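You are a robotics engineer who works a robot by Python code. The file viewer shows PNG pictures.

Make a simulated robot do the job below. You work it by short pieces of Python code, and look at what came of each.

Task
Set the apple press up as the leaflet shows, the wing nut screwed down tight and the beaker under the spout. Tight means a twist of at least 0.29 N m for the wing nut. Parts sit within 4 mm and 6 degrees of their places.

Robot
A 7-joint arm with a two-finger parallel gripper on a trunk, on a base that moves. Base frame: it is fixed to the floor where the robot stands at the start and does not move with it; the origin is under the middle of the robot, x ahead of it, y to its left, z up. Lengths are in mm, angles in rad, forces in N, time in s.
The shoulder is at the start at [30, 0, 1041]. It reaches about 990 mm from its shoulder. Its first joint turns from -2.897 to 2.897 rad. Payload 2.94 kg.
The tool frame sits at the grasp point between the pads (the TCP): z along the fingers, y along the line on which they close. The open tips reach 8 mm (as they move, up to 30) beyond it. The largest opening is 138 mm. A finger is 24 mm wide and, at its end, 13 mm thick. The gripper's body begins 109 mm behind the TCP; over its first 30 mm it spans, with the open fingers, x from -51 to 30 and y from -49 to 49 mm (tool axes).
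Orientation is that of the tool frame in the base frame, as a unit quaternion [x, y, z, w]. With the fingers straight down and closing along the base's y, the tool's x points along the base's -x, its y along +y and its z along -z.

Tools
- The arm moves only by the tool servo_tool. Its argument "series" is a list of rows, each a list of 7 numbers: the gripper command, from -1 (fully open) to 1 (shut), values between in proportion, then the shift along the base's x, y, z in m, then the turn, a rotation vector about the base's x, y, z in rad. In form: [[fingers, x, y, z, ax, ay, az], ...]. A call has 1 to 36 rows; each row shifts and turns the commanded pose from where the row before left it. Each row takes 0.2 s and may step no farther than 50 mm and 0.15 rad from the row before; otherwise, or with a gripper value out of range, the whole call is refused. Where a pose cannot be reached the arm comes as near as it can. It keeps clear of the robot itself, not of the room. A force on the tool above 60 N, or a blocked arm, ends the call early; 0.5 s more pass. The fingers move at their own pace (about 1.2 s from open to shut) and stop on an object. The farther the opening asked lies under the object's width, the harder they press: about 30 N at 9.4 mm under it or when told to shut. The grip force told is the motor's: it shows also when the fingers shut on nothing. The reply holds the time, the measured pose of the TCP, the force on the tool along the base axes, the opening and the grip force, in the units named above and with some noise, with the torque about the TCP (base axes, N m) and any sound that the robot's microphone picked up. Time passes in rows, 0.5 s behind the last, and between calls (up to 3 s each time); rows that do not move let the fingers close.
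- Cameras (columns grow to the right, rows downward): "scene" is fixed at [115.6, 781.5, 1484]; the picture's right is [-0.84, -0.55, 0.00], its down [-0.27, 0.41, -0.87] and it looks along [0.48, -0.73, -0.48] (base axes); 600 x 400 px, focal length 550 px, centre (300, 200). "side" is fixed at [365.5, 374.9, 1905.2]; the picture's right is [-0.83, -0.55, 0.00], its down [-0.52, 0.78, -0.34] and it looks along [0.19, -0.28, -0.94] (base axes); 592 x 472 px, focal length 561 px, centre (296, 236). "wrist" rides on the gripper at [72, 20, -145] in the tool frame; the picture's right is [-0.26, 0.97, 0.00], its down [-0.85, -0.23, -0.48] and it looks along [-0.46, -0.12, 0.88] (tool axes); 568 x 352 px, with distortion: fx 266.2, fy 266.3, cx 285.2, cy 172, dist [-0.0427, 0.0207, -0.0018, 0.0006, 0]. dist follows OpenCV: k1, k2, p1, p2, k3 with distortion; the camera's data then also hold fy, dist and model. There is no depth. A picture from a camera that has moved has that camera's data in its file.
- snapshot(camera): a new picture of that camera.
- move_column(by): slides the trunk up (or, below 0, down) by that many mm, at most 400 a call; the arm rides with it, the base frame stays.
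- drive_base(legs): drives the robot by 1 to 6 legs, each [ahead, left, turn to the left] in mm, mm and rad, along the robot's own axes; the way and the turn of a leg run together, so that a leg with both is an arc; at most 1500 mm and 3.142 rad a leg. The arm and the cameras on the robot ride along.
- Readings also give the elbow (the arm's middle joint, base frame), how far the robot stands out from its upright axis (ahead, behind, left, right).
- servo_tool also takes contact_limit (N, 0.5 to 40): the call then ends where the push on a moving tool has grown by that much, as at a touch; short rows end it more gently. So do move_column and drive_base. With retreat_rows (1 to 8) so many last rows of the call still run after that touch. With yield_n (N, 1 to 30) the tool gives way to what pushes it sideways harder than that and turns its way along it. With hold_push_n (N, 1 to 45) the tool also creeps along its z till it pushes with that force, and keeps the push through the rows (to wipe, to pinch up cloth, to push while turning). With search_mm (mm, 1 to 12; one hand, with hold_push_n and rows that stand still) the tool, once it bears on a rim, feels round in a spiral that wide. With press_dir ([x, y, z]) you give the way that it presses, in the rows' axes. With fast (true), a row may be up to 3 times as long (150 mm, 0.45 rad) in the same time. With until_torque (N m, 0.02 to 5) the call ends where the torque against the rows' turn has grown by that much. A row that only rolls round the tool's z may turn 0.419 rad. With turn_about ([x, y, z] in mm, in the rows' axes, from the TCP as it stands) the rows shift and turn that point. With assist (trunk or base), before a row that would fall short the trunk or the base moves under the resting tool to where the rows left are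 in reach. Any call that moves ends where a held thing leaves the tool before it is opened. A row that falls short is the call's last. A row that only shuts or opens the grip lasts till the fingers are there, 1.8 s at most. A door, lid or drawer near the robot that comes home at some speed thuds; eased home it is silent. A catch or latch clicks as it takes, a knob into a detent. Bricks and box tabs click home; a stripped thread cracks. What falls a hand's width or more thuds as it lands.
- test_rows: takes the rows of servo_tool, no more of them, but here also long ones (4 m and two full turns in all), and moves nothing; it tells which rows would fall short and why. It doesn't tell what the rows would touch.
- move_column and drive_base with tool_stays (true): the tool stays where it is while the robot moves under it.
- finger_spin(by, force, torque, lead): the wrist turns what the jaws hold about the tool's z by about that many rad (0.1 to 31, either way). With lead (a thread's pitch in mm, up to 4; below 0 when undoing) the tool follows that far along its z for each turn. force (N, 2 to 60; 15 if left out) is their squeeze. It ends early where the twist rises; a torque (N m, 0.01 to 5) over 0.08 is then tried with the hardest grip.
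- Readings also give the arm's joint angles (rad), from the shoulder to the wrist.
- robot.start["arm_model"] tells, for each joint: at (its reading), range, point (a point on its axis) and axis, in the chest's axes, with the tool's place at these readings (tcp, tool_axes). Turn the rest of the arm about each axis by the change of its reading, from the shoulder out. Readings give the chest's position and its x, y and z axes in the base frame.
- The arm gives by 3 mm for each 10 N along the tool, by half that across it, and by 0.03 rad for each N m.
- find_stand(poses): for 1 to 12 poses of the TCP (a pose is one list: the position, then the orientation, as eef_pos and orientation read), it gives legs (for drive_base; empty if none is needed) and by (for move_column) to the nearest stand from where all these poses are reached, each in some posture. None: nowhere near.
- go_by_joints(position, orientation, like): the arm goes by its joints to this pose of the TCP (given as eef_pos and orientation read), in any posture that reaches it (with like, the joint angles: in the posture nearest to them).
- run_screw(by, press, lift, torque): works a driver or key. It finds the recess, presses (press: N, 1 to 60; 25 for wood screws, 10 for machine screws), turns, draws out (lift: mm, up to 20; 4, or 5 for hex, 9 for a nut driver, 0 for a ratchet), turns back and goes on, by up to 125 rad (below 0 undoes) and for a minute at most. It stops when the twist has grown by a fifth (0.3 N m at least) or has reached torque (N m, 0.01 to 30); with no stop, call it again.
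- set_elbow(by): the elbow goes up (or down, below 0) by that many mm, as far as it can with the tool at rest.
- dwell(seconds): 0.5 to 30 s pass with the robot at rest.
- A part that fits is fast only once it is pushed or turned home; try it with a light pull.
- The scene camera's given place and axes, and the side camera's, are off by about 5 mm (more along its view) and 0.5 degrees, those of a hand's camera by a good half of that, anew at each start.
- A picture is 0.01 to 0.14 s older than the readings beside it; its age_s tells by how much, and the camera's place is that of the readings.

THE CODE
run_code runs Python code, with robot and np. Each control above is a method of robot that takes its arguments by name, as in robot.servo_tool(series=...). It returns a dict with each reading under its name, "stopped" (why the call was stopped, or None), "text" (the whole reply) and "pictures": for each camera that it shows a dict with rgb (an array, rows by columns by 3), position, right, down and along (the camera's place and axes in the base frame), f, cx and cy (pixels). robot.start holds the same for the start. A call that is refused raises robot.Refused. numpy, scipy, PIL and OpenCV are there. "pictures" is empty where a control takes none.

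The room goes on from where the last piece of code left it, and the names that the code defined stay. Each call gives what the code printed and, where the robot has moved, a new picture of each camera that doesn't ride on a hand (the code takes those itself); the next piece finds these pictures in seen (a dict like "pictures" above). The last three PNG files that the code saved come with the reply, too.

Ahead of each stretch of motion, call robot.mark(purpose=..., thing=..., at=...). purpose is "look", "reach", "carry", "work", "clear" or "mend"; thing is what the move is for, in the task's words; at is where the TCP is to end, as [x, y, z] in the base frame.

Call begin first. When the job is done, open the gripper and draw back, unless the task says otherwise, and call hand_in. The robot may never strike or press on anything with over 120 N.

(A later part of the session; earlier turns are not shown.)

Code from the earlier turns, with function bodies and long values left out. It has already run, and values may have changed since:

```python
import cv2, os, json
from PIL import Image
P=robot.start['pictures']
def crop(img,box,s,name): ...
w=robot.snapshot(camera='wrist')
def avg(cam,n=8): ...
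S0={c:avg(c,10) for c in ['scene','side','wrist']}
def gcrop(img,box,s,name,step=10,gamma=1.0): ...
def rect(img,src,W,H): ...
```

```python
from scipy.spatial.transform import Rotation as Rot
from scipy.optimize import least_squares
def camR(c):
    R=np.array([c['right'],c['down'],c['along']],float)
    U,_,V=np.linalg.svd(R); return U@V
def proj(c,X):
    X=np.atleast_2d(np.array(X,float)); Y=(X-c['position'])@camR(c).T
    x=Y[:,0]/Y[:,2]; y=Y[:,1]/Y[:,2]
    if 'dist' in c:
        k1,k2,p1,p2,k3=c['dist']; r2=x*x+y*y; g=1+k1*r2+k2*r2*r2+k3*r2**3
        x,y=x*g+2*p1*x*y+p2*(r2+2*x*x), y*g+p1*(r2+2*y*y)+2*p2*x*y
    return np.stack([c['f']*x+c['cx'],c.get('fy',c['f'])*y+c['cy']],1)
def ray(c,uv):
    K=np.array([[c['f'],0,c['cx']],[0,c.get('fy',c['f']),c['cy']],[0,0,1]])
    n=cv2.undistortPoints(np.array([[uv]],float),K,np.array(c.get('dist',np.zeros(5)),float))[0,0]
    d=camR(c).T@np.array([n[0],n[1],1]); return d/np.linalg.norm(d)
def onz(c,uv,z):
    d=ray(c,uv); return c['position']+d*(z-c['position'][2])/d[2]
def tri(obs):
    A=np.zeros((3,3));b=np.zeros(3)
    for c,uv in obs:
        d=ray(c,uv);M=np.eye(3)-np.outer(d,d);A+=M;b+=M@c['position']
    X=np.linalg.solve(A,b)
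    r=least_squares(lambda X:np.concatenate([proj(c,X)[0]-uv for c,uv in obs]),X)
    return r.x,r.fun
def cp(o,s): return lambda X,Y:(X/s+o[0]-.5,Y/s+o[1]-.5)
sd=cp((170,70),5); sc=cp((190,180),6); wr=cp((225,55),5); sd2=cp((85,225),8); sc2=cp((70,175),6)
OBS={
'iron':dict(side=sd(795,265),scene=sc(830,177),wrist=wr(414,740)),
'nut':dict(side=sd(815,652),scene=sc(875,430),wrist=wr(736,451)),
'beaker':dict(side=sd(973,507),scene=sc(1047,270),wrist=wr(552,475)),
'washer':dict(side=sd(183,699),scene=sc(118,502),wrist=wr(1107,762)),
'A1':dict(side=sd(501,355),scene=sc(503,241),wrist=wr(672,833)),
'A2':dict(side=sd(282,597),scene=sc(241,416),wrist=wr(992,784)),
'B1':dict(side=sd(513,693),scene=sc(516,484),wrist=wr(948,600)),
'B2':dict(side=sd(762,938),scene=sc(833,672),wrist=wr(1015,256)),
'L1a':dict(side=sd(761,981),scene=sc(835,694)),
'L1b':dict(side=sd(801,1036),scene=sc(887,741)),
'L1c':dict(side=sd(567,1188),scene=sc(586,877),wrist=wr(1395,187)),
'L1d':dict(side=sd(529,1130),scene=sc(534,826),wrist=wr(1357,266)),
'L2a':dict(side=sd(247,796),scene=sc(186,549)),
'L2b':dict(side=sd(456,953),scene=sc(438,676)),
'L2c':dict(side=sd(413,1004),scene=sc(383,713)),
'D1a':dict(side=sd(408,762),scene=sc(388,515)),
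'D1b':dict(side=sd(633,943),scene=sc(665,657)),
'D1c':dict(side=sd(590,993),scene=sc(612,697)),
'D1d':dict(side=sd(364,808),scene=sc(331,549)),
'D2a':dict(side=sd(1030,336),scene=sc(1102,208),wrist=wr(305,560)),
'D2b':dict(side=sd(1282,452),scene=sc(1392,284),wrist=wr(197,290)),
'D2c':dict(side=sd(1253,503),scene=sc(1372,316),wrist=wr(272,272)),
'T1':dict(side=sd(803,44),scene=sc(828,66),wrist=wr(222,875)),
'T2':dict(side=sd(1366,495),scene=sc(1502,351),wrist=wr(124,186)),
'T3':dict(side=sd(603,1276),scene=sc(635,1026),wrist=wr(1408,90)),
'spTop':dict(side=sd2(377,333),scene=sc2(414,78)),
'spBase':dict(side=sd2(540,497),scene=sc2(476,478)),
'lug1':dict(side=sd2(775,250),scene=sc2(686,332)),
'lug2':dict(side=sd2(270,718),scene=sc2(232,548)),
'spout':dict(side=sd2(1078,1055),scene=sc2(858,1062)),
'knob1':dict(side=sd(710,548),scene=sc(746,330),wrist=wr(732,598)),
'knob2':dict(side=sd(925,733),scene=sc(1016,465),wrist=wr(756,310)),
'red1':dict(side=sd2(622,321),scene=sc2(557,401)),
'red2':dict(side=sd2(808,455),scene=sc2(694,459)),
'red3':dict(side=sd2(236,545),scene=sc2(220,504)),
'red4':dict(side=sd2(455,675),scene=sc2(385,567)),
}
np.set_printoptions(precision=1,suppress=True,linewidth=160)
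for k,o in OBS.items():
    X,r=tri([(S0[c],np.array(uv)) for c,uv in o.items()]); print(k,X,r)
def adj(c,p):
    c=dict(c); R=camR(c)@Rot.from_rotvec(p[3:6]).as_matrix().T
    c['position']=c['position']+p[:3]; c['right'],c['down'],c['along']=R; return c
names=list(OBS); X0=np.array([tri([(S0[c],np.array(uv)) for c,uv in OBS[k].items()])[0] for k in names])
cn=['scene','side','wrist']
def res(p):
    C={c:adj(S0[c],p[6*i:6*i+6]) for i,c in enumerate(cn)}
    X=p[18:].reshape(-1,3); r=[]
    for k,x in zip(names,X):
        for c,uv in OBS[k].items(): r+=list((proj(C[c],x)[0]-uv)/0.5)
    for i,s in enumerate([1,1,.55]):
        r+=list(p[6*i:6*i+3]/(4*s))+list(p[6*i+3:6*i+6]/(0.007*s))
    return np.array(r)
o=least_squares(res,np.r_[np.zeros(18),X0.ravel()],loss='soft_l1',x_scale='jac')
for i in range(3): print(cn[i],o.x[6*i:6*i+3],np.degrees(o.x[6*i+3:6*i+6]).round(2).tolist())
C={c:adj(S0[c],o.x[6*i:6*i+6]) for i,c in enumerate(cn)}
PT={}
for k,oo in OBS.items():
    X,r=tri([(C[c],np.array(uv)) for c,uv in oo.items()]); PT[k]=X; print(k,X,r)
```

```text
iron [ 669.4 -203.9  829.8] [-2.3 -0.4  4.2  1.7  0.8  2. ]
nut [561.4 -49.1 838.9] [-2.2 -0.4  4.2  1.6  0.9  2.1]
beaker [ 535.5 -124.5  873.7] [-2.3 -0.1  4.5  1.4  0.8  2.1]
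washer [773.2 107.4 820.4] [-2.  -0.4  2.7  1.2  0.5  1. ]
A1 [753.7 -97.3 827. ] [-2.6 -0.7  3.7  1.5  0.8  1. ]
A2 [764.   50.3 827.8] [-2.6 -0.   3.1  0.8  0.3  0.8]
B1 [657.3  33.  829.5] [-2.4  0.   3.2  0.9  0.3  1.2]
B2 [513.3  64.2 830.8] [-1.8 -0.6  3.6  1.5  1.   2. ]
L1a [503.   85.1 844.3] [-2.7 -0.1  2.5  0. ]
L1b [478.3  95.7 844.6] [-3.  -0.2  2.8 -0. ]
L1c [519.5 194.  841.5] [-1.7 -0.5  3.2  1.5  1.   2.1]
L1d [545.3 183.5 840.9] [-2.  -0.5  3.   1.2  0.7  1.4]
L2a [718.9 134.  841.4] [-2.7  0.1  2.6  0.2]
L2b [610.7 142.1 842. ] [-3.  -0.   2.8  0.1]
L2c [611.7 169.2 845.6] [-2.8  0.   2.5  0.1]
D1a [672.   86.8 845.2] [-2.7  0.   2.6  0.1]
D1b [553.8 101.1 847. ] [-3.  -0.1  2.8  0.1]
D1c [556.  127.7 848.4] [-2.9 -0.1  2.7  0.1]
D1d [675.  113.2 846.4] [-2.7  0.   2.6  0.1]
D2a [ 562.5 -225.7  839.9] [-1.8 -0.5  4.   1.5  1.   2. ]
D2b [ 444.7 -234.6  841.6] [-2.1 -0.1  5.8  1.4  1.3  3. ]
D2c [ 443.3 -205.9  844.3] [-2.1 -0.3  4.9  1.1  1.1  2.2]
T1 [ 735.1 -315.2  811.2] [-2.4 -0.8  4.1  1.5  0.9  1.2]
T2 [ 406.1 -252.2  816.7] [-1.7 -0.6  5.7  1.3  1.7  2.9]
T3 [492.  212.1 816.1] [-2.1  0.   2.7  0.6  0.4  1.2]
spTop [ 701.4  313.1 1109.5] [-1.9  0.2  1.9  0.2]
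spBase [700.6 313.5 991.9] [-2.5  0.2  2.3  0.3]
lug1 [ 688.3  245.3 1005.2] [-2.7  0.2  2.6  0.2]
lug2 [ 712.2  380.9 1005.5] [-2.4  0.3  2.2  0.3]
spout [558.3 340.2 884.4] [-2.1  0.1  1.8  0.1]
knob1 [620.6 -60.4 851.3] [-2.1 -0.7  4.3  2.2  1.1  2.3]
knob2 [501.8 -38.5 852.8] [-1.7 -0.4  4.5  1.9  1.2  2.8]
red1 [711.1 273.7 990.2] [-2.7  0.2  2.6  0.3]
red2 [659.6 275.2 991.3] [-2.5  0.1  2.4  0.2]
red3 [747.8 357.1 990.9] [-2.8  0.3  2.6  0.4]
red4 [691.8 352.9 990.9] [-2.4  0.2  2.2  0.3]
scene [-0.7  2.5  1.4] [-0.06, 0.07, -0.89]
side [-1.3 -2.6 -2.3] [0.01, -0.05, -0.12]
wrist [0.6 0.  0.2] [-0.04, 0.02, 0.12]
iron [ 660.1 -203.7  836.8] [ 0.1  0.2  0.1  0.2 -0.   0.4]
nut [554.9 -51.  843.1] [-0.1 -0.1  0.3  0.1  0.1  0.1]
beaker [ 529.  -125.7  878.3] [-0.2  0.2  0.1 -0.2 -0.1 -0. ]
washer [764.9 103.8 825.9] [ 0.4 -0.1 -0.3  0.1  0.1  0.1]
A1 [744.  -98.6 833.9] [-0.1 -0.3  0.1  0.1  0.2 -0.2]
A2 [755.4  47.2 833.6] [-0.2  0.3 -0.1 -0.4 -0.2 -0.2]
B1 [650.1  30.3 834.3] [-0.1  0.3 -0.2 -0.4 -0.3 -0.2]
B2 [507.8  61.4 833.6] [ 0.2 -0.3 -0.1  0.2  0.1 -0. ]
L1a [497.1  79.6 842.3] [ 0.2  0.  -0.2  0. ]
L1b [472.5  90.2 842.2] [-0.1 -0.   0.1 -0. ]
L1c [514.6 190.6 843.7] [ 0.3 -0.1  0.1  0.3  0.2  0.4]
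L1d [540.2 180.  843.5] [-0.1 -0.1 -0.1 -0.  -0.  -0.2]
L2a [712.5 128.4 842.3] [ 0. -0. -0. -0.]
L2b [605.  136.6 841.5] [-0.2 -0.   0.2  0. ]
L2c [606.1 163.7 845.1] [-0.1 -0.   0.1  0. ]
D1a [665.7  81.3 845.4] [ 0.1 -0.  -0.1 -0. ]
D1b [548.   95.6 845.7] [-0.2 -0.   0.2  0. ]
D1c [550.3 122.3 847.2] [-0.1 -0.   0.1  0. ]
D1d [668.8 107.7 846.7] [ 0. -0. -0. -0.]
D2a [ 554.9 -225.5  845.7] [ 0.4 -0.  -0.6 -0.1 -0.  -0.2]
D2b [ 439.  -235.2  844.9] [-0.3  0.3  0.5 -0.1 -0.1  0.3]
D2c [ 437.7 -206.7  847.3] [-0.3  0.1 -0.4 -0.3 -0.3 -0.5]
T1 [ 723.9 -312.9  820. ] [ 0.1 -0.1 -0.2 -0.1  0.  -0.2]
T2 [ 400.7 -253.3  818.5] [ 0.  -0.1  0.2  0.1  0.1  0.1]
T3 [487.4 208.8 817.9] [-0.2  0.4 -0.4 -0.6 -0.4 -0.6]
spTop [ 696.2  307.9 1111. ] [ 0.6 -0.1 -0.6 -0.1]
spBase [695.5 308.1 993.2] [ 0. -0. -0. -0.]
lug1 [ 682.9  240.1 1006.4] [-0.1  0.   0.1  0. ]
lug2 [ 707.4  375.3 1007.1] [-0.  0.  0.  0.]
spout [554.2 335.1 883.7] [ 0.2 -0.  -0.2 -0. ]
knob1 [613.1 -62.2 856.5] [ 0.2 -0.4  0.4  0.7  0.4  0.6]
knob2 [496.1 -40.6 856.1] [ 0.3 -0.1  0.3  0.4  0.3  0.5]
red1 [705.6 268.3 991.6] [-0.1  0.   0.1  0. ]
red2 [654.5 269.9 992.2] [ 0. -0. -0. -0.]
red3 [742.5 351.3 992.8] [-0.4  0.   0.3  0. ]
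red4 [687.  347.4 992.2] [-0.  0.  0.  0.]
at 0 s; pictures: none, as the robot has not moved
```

```python
from PIL import ImageDraw
def ortho(c,z,xr,yr,s=5,name=None,step=20,gamma=0.8,img=None,draw=None):
    # picture: up=+x, left=+y
    xs=np.arange(xr[1],xr[0],-1/s); ys=np.arange(yr[1],yr[0],-1/s)
    X,Y=np.meshgrid(xs,ys,indexing='ij')
    uv=proj(c,np.stack([X.ravel(),Y.ravel(),np.full(X.size,z)],1)).reshape(X.shape+(2,)).astype(np.float32)
    im=cv2.remap(c['rgb'] if img is None else img,uv[...,0],uv[...,1],cv2.INTER_CUBIC)
    im=Image.fromarray((255*(im/255.)**gamma).astype(np.uint8)); d=ImageDraw.Draw(im)
    for x in range(int(np.ceil(xr[0]/step))*step,int(xr[1]),step):
        v=(xr[1]-x)*s; d.text((2,v-5),str(x),fill=(255,255,0))
        for y in range(int(np.ceil(yr[0]/step))*step,int(yr[1]),step):
            u=(yr[1]-y)*s; d.line([(u-2,v),(u+2,v)],fill=(0,255,255)); d.line([(u,v-2),(u,v+2)],fill=(0,255,255))
    for y in range(int(np.ceil(yr[0]/step))*step,int(yr[1]),step):
        d.text(((yr[1]-y)*s-8,2),str(y),fill=(255,255,0))
    if draw is not None:
        for pl in draw: d.line([((yr[1]-p[1])*s,(xr[1]-p[0])*s) for p in pl],fill=(255,0,255))
    if name: im.save(name)
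    return im
ortho(C['side'],844,(400,800),(-280,230),3,'a.png')
ortho(C['side'],1008,(580,800),(200,420),6,'b.png')
gcrop(S0['side']['rgb'],(160,150,592,472),3.5,'c.png',step=20)
for uv in [(461,171),(173,470)]: print(onz(C['side'],uv,813))
print(onz(C['wrist'],wr(30,98),813))
print(tri([(C['side'],np.array((461.5,170.5))),(C['wrist'],np.array(wr(28,95))),(C['scene'],np.array((461,241)))]))
print(tri([(C['side'],np.array(sd2(583,1087))),(C['scene'],np.array(sc2(392,1255)))]))
```

```text
[ 365.  -272.6  813. ]
[518.5 541.4 813. ]
[ 362.3 -277.6  813. ]
(array([ 362. , -278.2,  809.7]), array([ 1.5, -0.1,  0.4,  0.3, -1. ,  0.4]))
(array([660.7, 403.5, 816.5]), array([ 0.3, -0. , -0.2, -0. ]))
at 0 s; pictures: a.png, b.png, c.png
```

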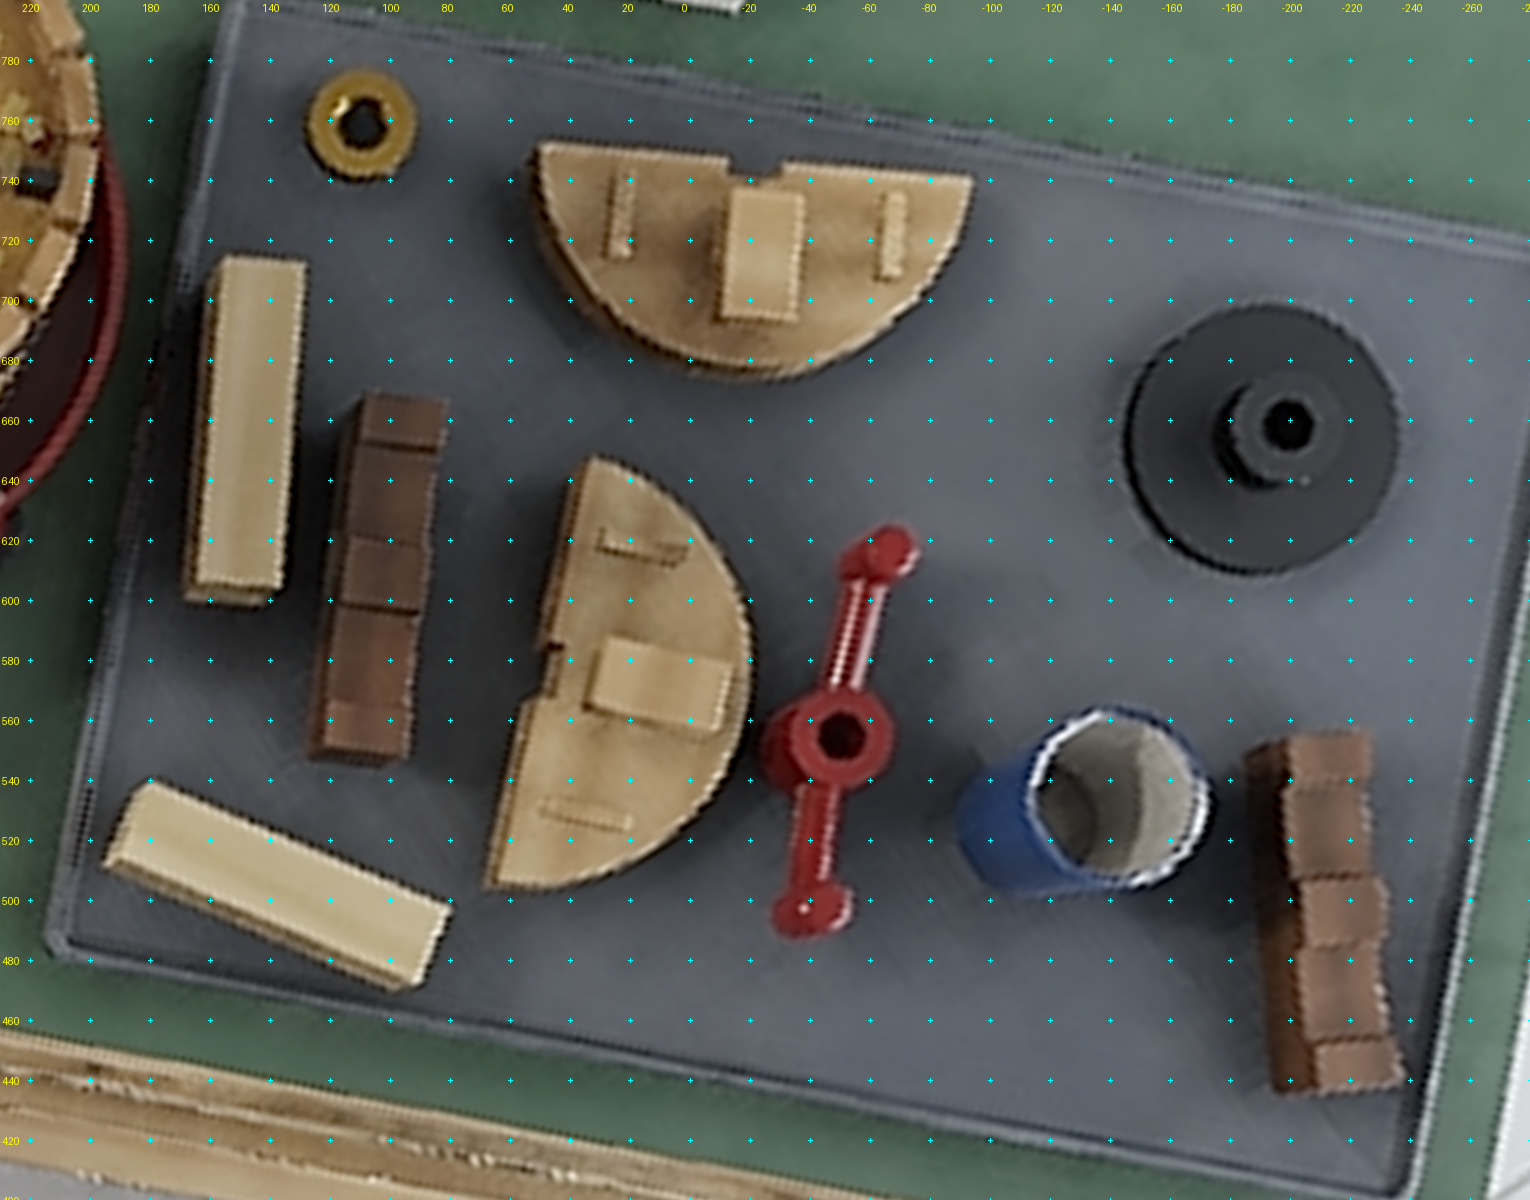

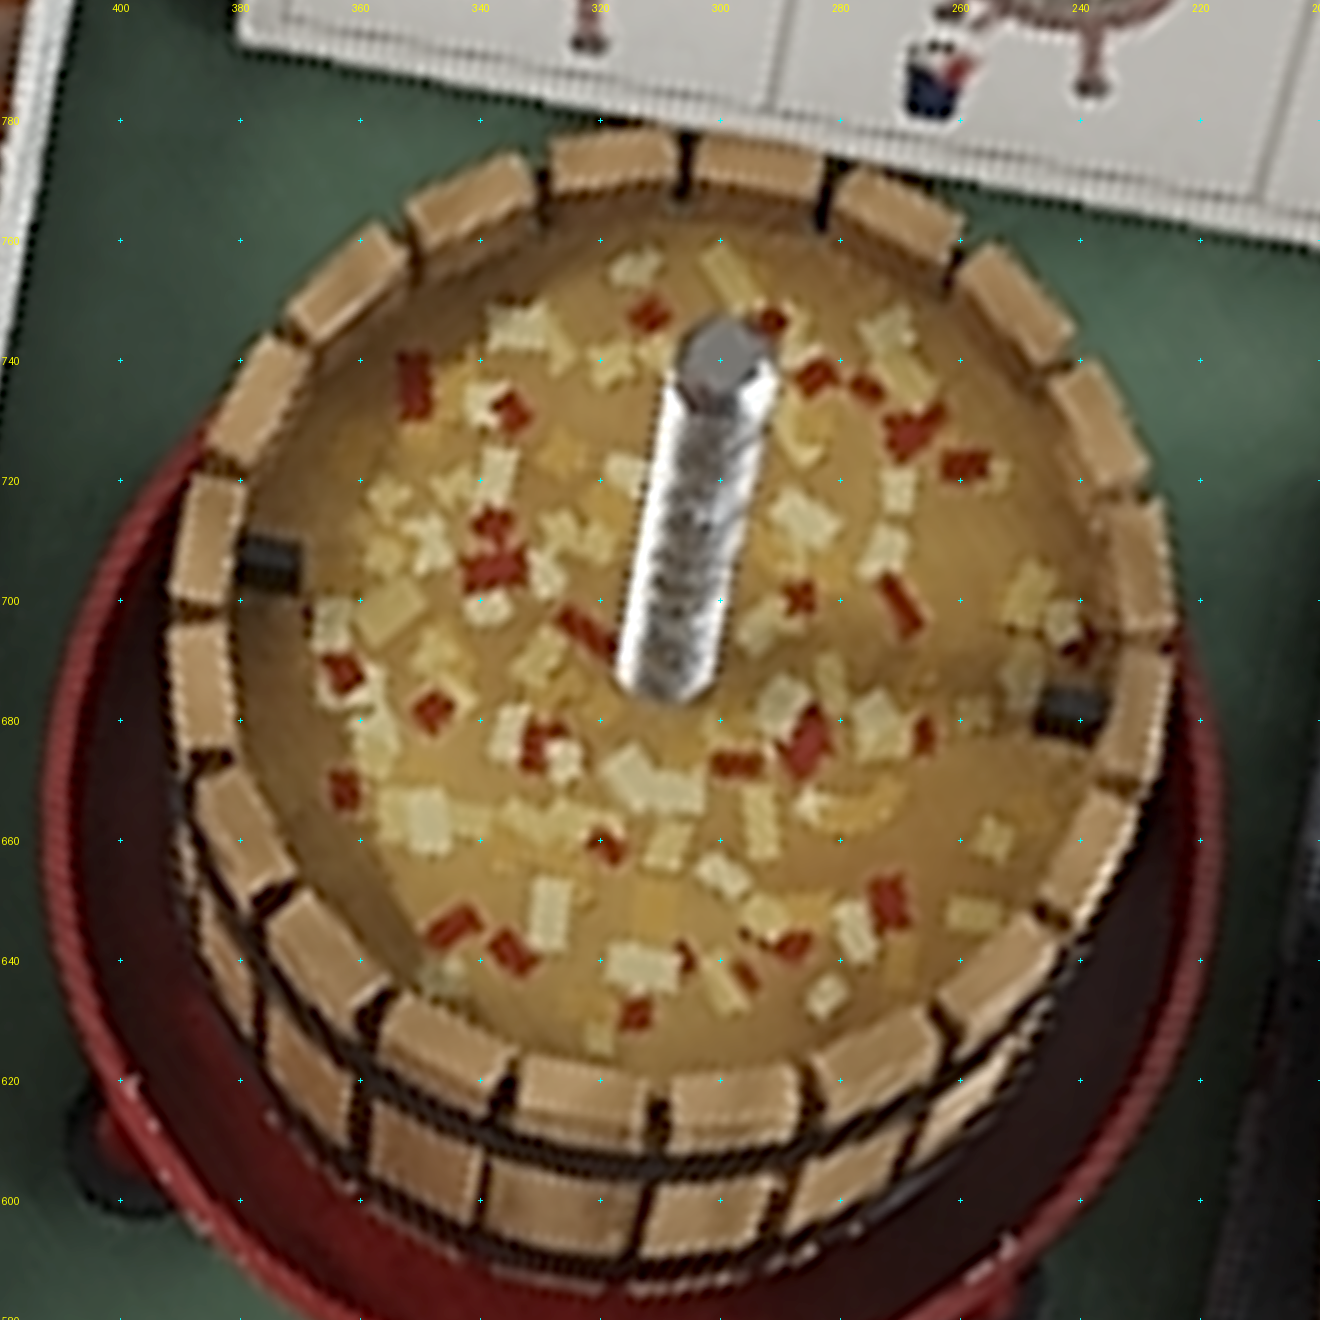

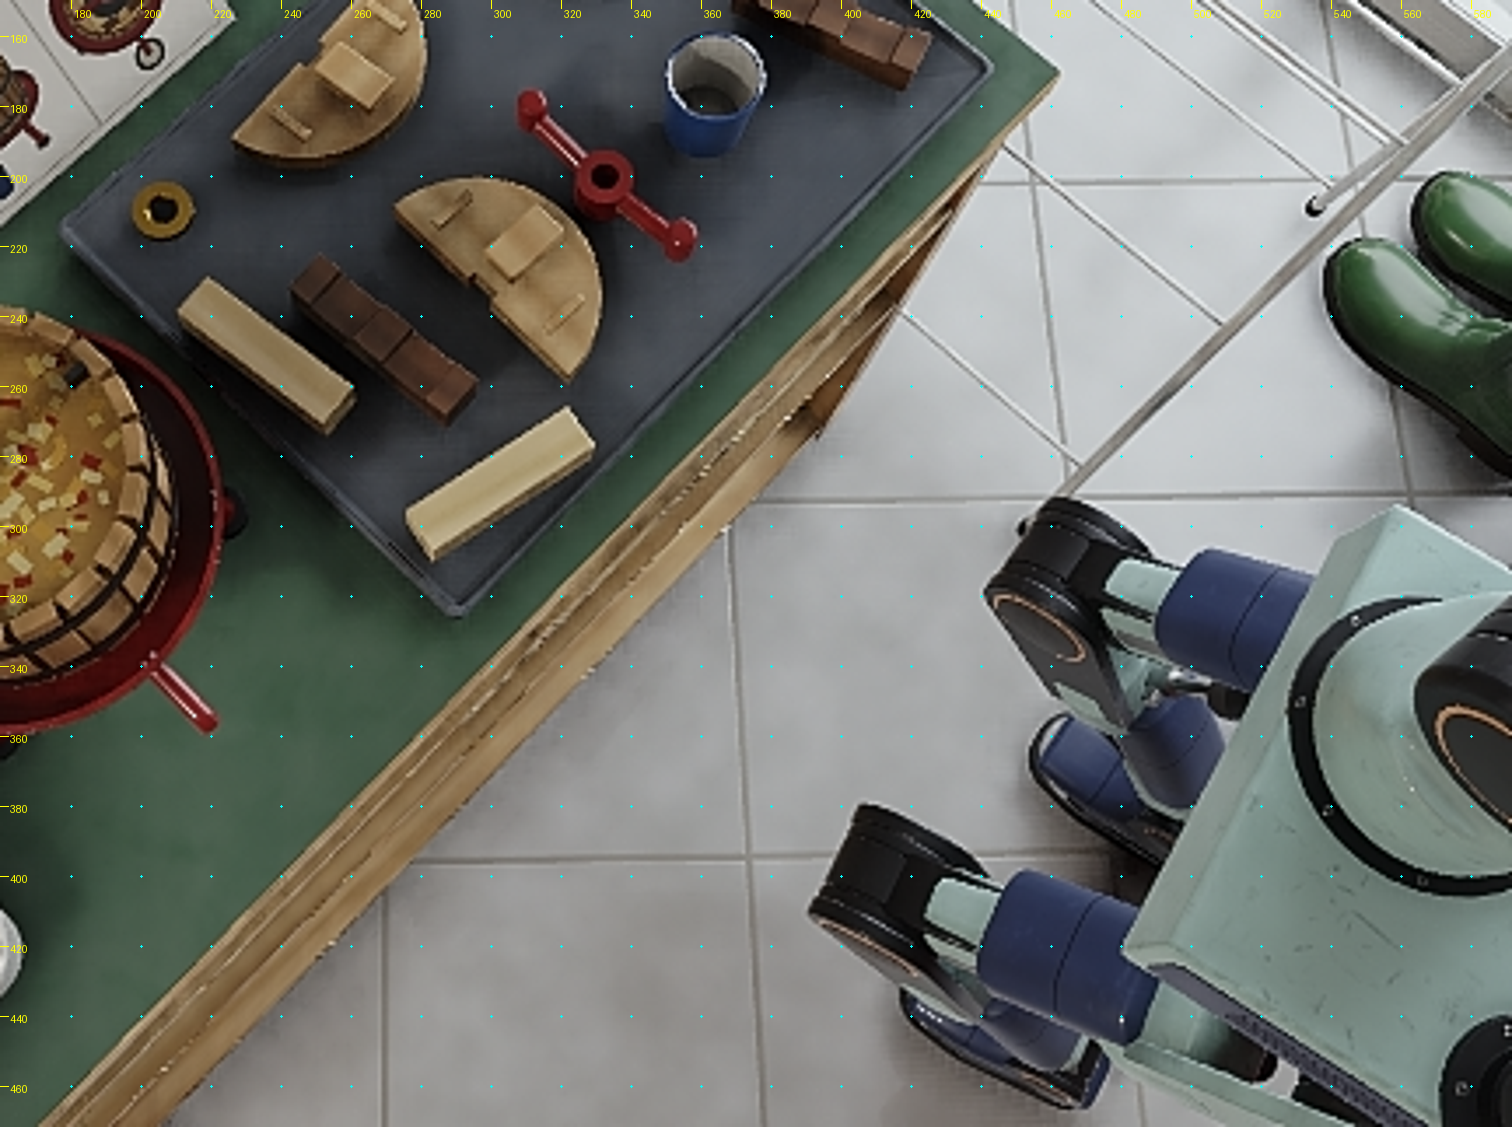

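```python
import time
R0=Rot.from_quat([0,1,0,0])
def RY(deg): return Rot.from_euler('z',deg,degrees=True)*R0
poses=[list(p)+list(RY(a).as_quat()) for p,a in [((716,-25,865),-4.5),((572,10,865),-102),((733,301,1160),-10.5),((696,308,1170),-10.5),((660,-204,855),-10),((765,104,848),-10),((460,-220,860),4),((552,335,875),-10),((696,308,1140),80),((696,308,1140),-100)]]
r=robot.find_stand(poses=[[float(x) for x in p] for p in poses]); print(r['text'])
for i in range(4):
    r=robot.snapshot(camera='wrist'); p=r['pictures']['wrist']; print(r.keys(),p['position'],p['along'].tolist())
for z in (400,500,600): print(onz(C['side'],(393,408),z),onz(C['side'],(443,318),z))
print(onz(C['side'],(418,434),30),onz(C['side'],(452,300),0))
gcrop(S0['scene']['rgb'],(420,0,540,120),9,'a.png')
gcrop(S0['side']['rgb'],(440,0,592,160),7,'b.png')
```

```text
legs: [[150.0, 225.0, 0.0]]
by: 100.0
dict_keys(['stopped', 'text', 'taken', 'pictures']) [ 317.3 -162.4 1323.1] [0.4595, -0.1238, -0.8795]
dict_keys(['stopped', 'text', 'taken', 'pictures']) [ 317.3 -162.4 1323.1] [0.4595, -0.1238, -0.8795]
dict_keys(['stopped', 'text', 'taken', 'pictures']) [ 317.3 -162.4 1323.1] [0.4595, -0.1238, -0.8795]
dict_keys(['stopped', 'text', 'taken', 'pictures']) [ 317.3 -162.4 1323.1] [0.4595, -0.1238, -0.8795]
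[195.8 178.  400. ] [199.8 -98.4 400. ]
[207. 191. 500.] [210.8 -67.  500. ]
[218.2 203.9 600. ] [221.7 -35.7 600. ]
[ 49.3 154.8  30. ] [ 160.1 -296.4    0. ]
at 0 s; pictures: scene, side, a.png, b.png
```

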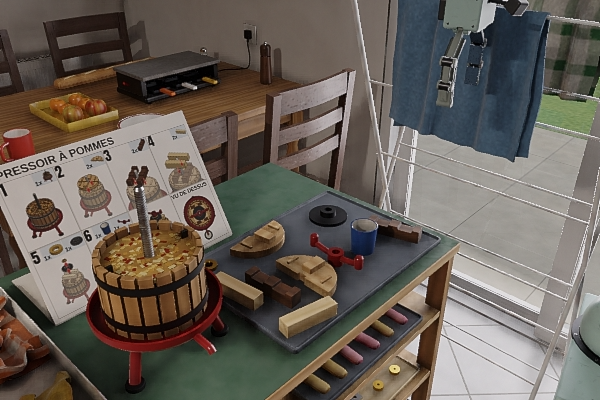

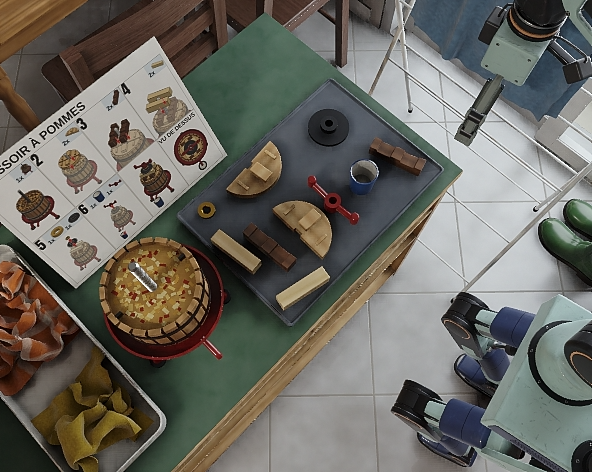

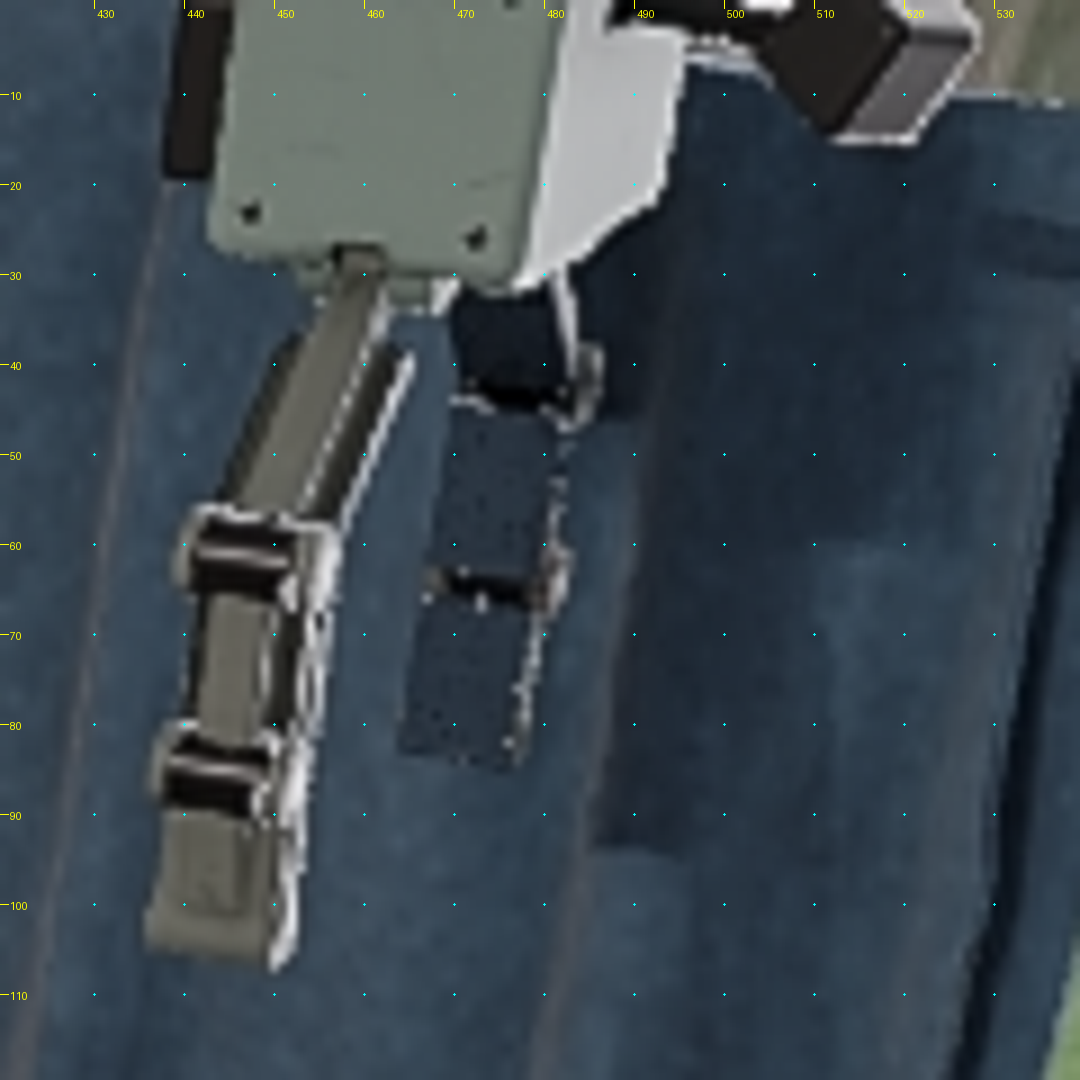

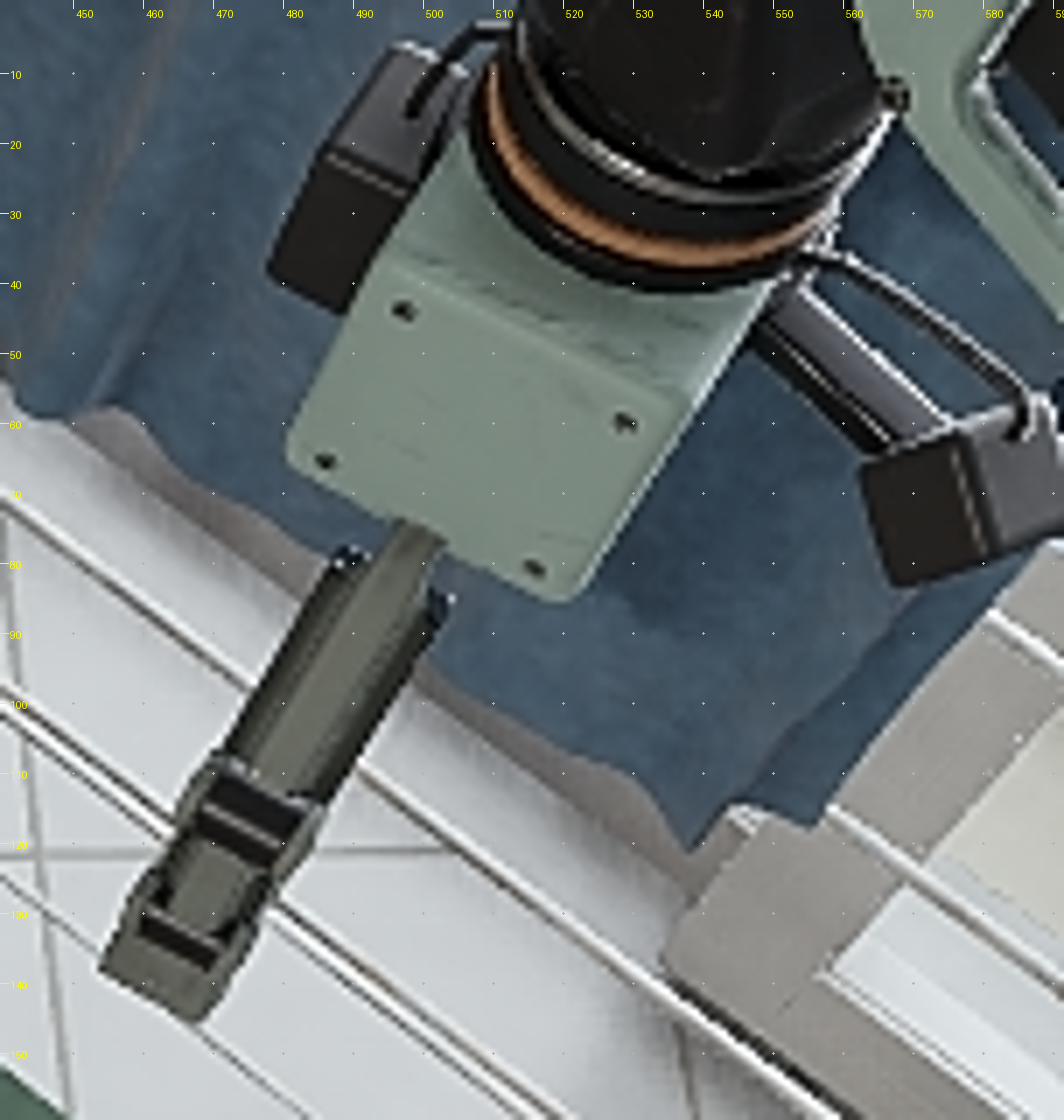

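```python
w=S0['wrist']
CAMT=np.array([72,20,-145.])
print(camR(w)@R0.as_matrix()*1000)
tcp=np.array([388.6,-184.2,1177.5])
sc3=cp((420,0),9); sd3=cp((440,0),7)
for t in [(12,69,8),(-12,69,8),(12,-69,8),(-12,-69,8),(12,78,8),(-12,78,8)]:
    X=tcp+R0.apply(t); print(t,(proj(C['scene'],X)[0]-(420,0)+.5)*9,(proj(C['side'],X)[0]-(440,0)+.5)*7,proj(C['wrist'],X)[0],proj(w,X)[0])
for a,b in [((226.5,155),(231.5,234)),((154,36.5),(181.5,110)),((76.5,288),(55.5,325))]:
    print(tri([(C['side'],np.array(a)),(C['scene'],np.array(b))]))
print(tri([(C['side'],np.array(sd3(325,461))),(C['scene'],np.array(sc3(251,213)))]),tri([(C['side'],np.array(sd3(534,568))),(C['scene'],np.array(sc3(476,239)))]))
gcrop(S0['wrist']['rgb'],(40,140,220,320),6,'a.png',gamma=0.7)
```

```text
[[-262.9  964.8   -1.6]
 [-848.4 -231.9 -475.9]
 [-459.6 -123.8  879.5]]
(12, 69, 8) [286.1 966.2] [219.  981.7] [388.  114.1] [388.1 114.9]
(-12, 69, 8) [164.6 943.6] [118.2 926.9] [391.2 150.1] [391.4 150.8]
(12, -69, 8) [502.6 780.6] [507.7 521.6] [174.8 168.1] [175.2 169.3]
(-12, -69, 8) [390.6 762.2] [409.9 471.5] [190.3 197.6] [190.7 198.6]
(12, 78, 8) [270.3 979.7] [ 199.2 1013.2] [403.3 110.2] [403.5 111. ]
(-12, 78, 8) [148.2 956.8] [ 98.2 958. ] [405.5 146.7] [405.7 147.3]
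(array([810.3, -26.5, 811.2]), array([-0.1,  0. ,  0.2,  0. ]))
(array([ 953.6,  -54.3, 1071.2]), array([ 0., -0., -0., -0.]))
(array([886.6, 381. , 811.3]), array([-0.3,  0. ,  0.2,  0. ]))
(array([ 407.9, -133.7, 1302. ]), array([ 0. ,  0. , -0.1,  0. ])) (array([ 366.1, -133.7, 1302. ]), array([-0.1, -0. ,  0.1, -0. ]))
at 0 s; pictures: a.png
```

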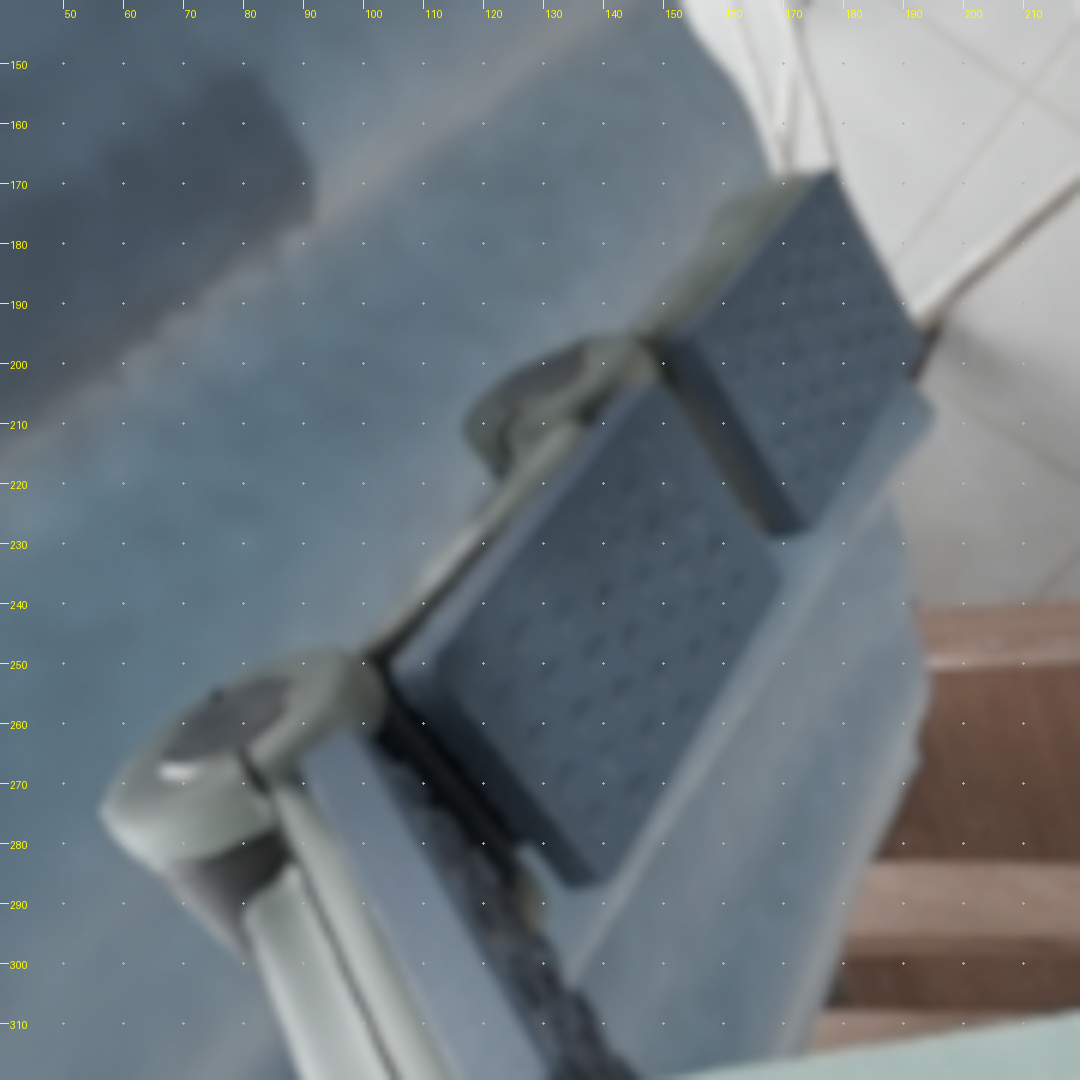

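```python
LOG=[]
def show(r):
    LOG.append(r)
    global LAST; LAST=r
    e=(Rot.from_quat(r['orientation'])*R0.inv()).as_euler('ZYX',degrees=True)
    print('t',r['time'],'pos',r['eef_pos'],'ypr',[round(float(x),2) for x in e],'F',r['force'],'M',r['moment'],'open',r['opening'],'gf',r['gripper_force'],'stopped',r['stopped'])
    known=('time','eef_pos','orientation','force','moment','opening','gripper_force','joint angles','elbow','trunk travel','robot x','stands out','chest')
    ex=[l for l in r['text'].split('\n') if not l.startswith(known)]
    if ex: print('   ',' | '.join(ex))
    return r
robot.mark(purpose='reach',thing='first half plate of the press',at=[716,-25,866])
r=show(robot.move_column(by=110,tool_stays=True))
r=show(robot.drive_base(legs=[[125,165,0]]))
print(r['text'])
W={0:dict(S0['wrist'])}
W[0]['r']=robot.start
def wshot(k,n=8):
    p=avg('wrist',n); p['r']=LAST; W[k]=p; return p
p=wshot(1); print(p['position'])
gcrop(p['rgb'],(0,0,568,352),3,'a.png',step=20,gamma=0.8)
```

```text
t 2.3 pos [389.0, -183.9, 1176.8] ypr [0.0, 0.0, 0.0] F [-0.3, -0.7, 0.7] M [0.01, -0.01, -0.02] open 137.9 gf 0.1 stopped None
t 4.5 pos [514.2, -18.3, 1177.1] ypr [0.11, 0.0, 0.0] F [0.1, 0.6, -0.1] M [0.0, 0.0, -0.02] open 137.9 gf 0.1 stopped None
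time: 4.5
eef_pos: [514.2, -18.3, 1177.1]
orientation: [-0.001, 1.0, 0.0, 0.0]
force: [0.1, 0.6, -0.1]
moment: [0.0, 0.0, -0.02]
opening: 137.9
gripper_force: 0.1
joint angles: [0.347, 0.065, -0.131, 1.772, 0.009, 1.307, -0.48]
elbow: [205.8, 141.6, 1507.1]
trunk travel left (down, up): [-371.0, 83.0]
robot x, y, heading: [121.4, 164.1, 0.004]
stands out: [440.0, 283.0, 283.0, 283.0]
chest position: [125.7, 164.7, 1151.3]
chest axes: [[1.0, 0.0025, 0.0002], [-0.0025, 1.0, 0.0001], [-0.0002, -0.0001, 1.0]]
[ 441.8    0.4 1322.3]
at 4 s; pictures: scene, side, a.png
```

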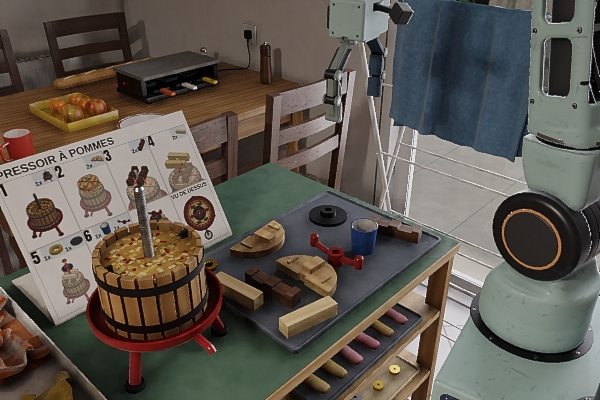

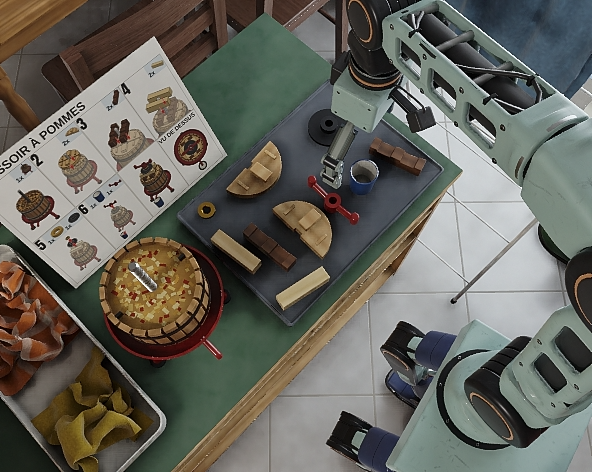

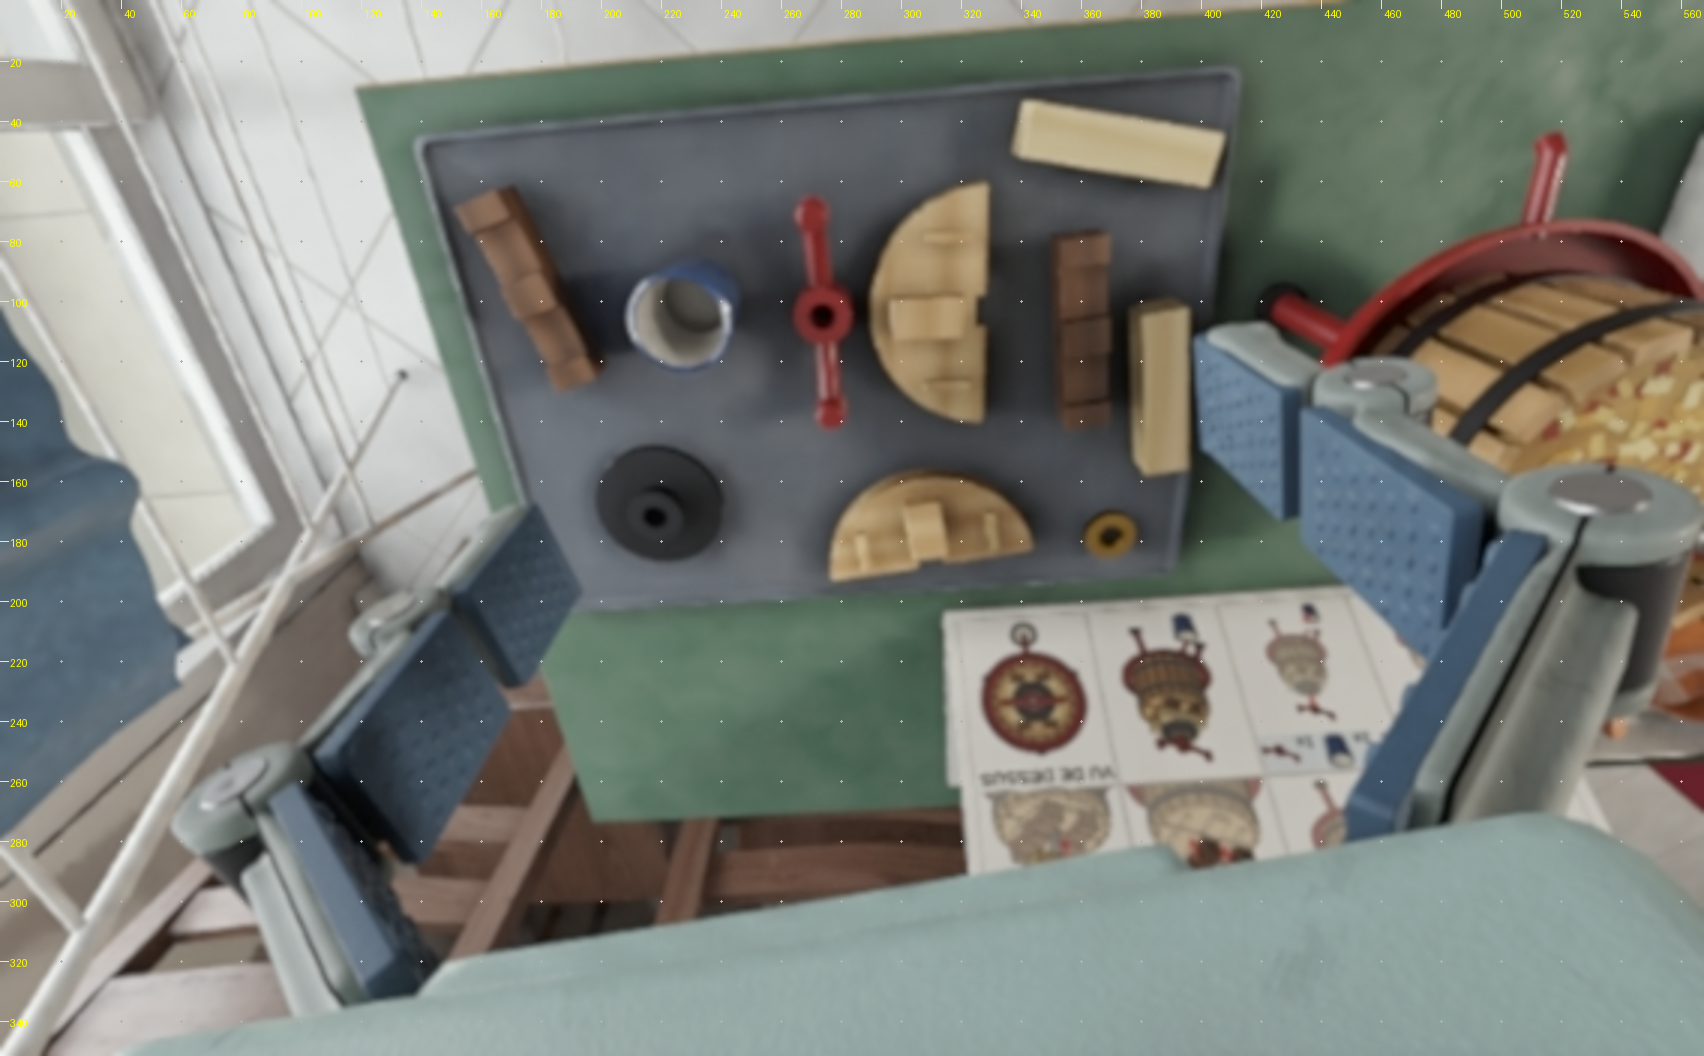

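```python
S1={c:avg(c,4) for c in ['scene','side']}
gcrop(W[1]['rgb'],(130,15,420,215),6,'a.png',gamma=0.8)
gcrop(S1['scene']['rgb'],(310,0,420,130),8,'b.png',gamma=0.8)
gcrop(S1['side']['rgb'],(305,70,415,200),8,'c.png',gamma=0.8)
```

```text
at 4 s; pictures: a.png, b.png, c.png
```

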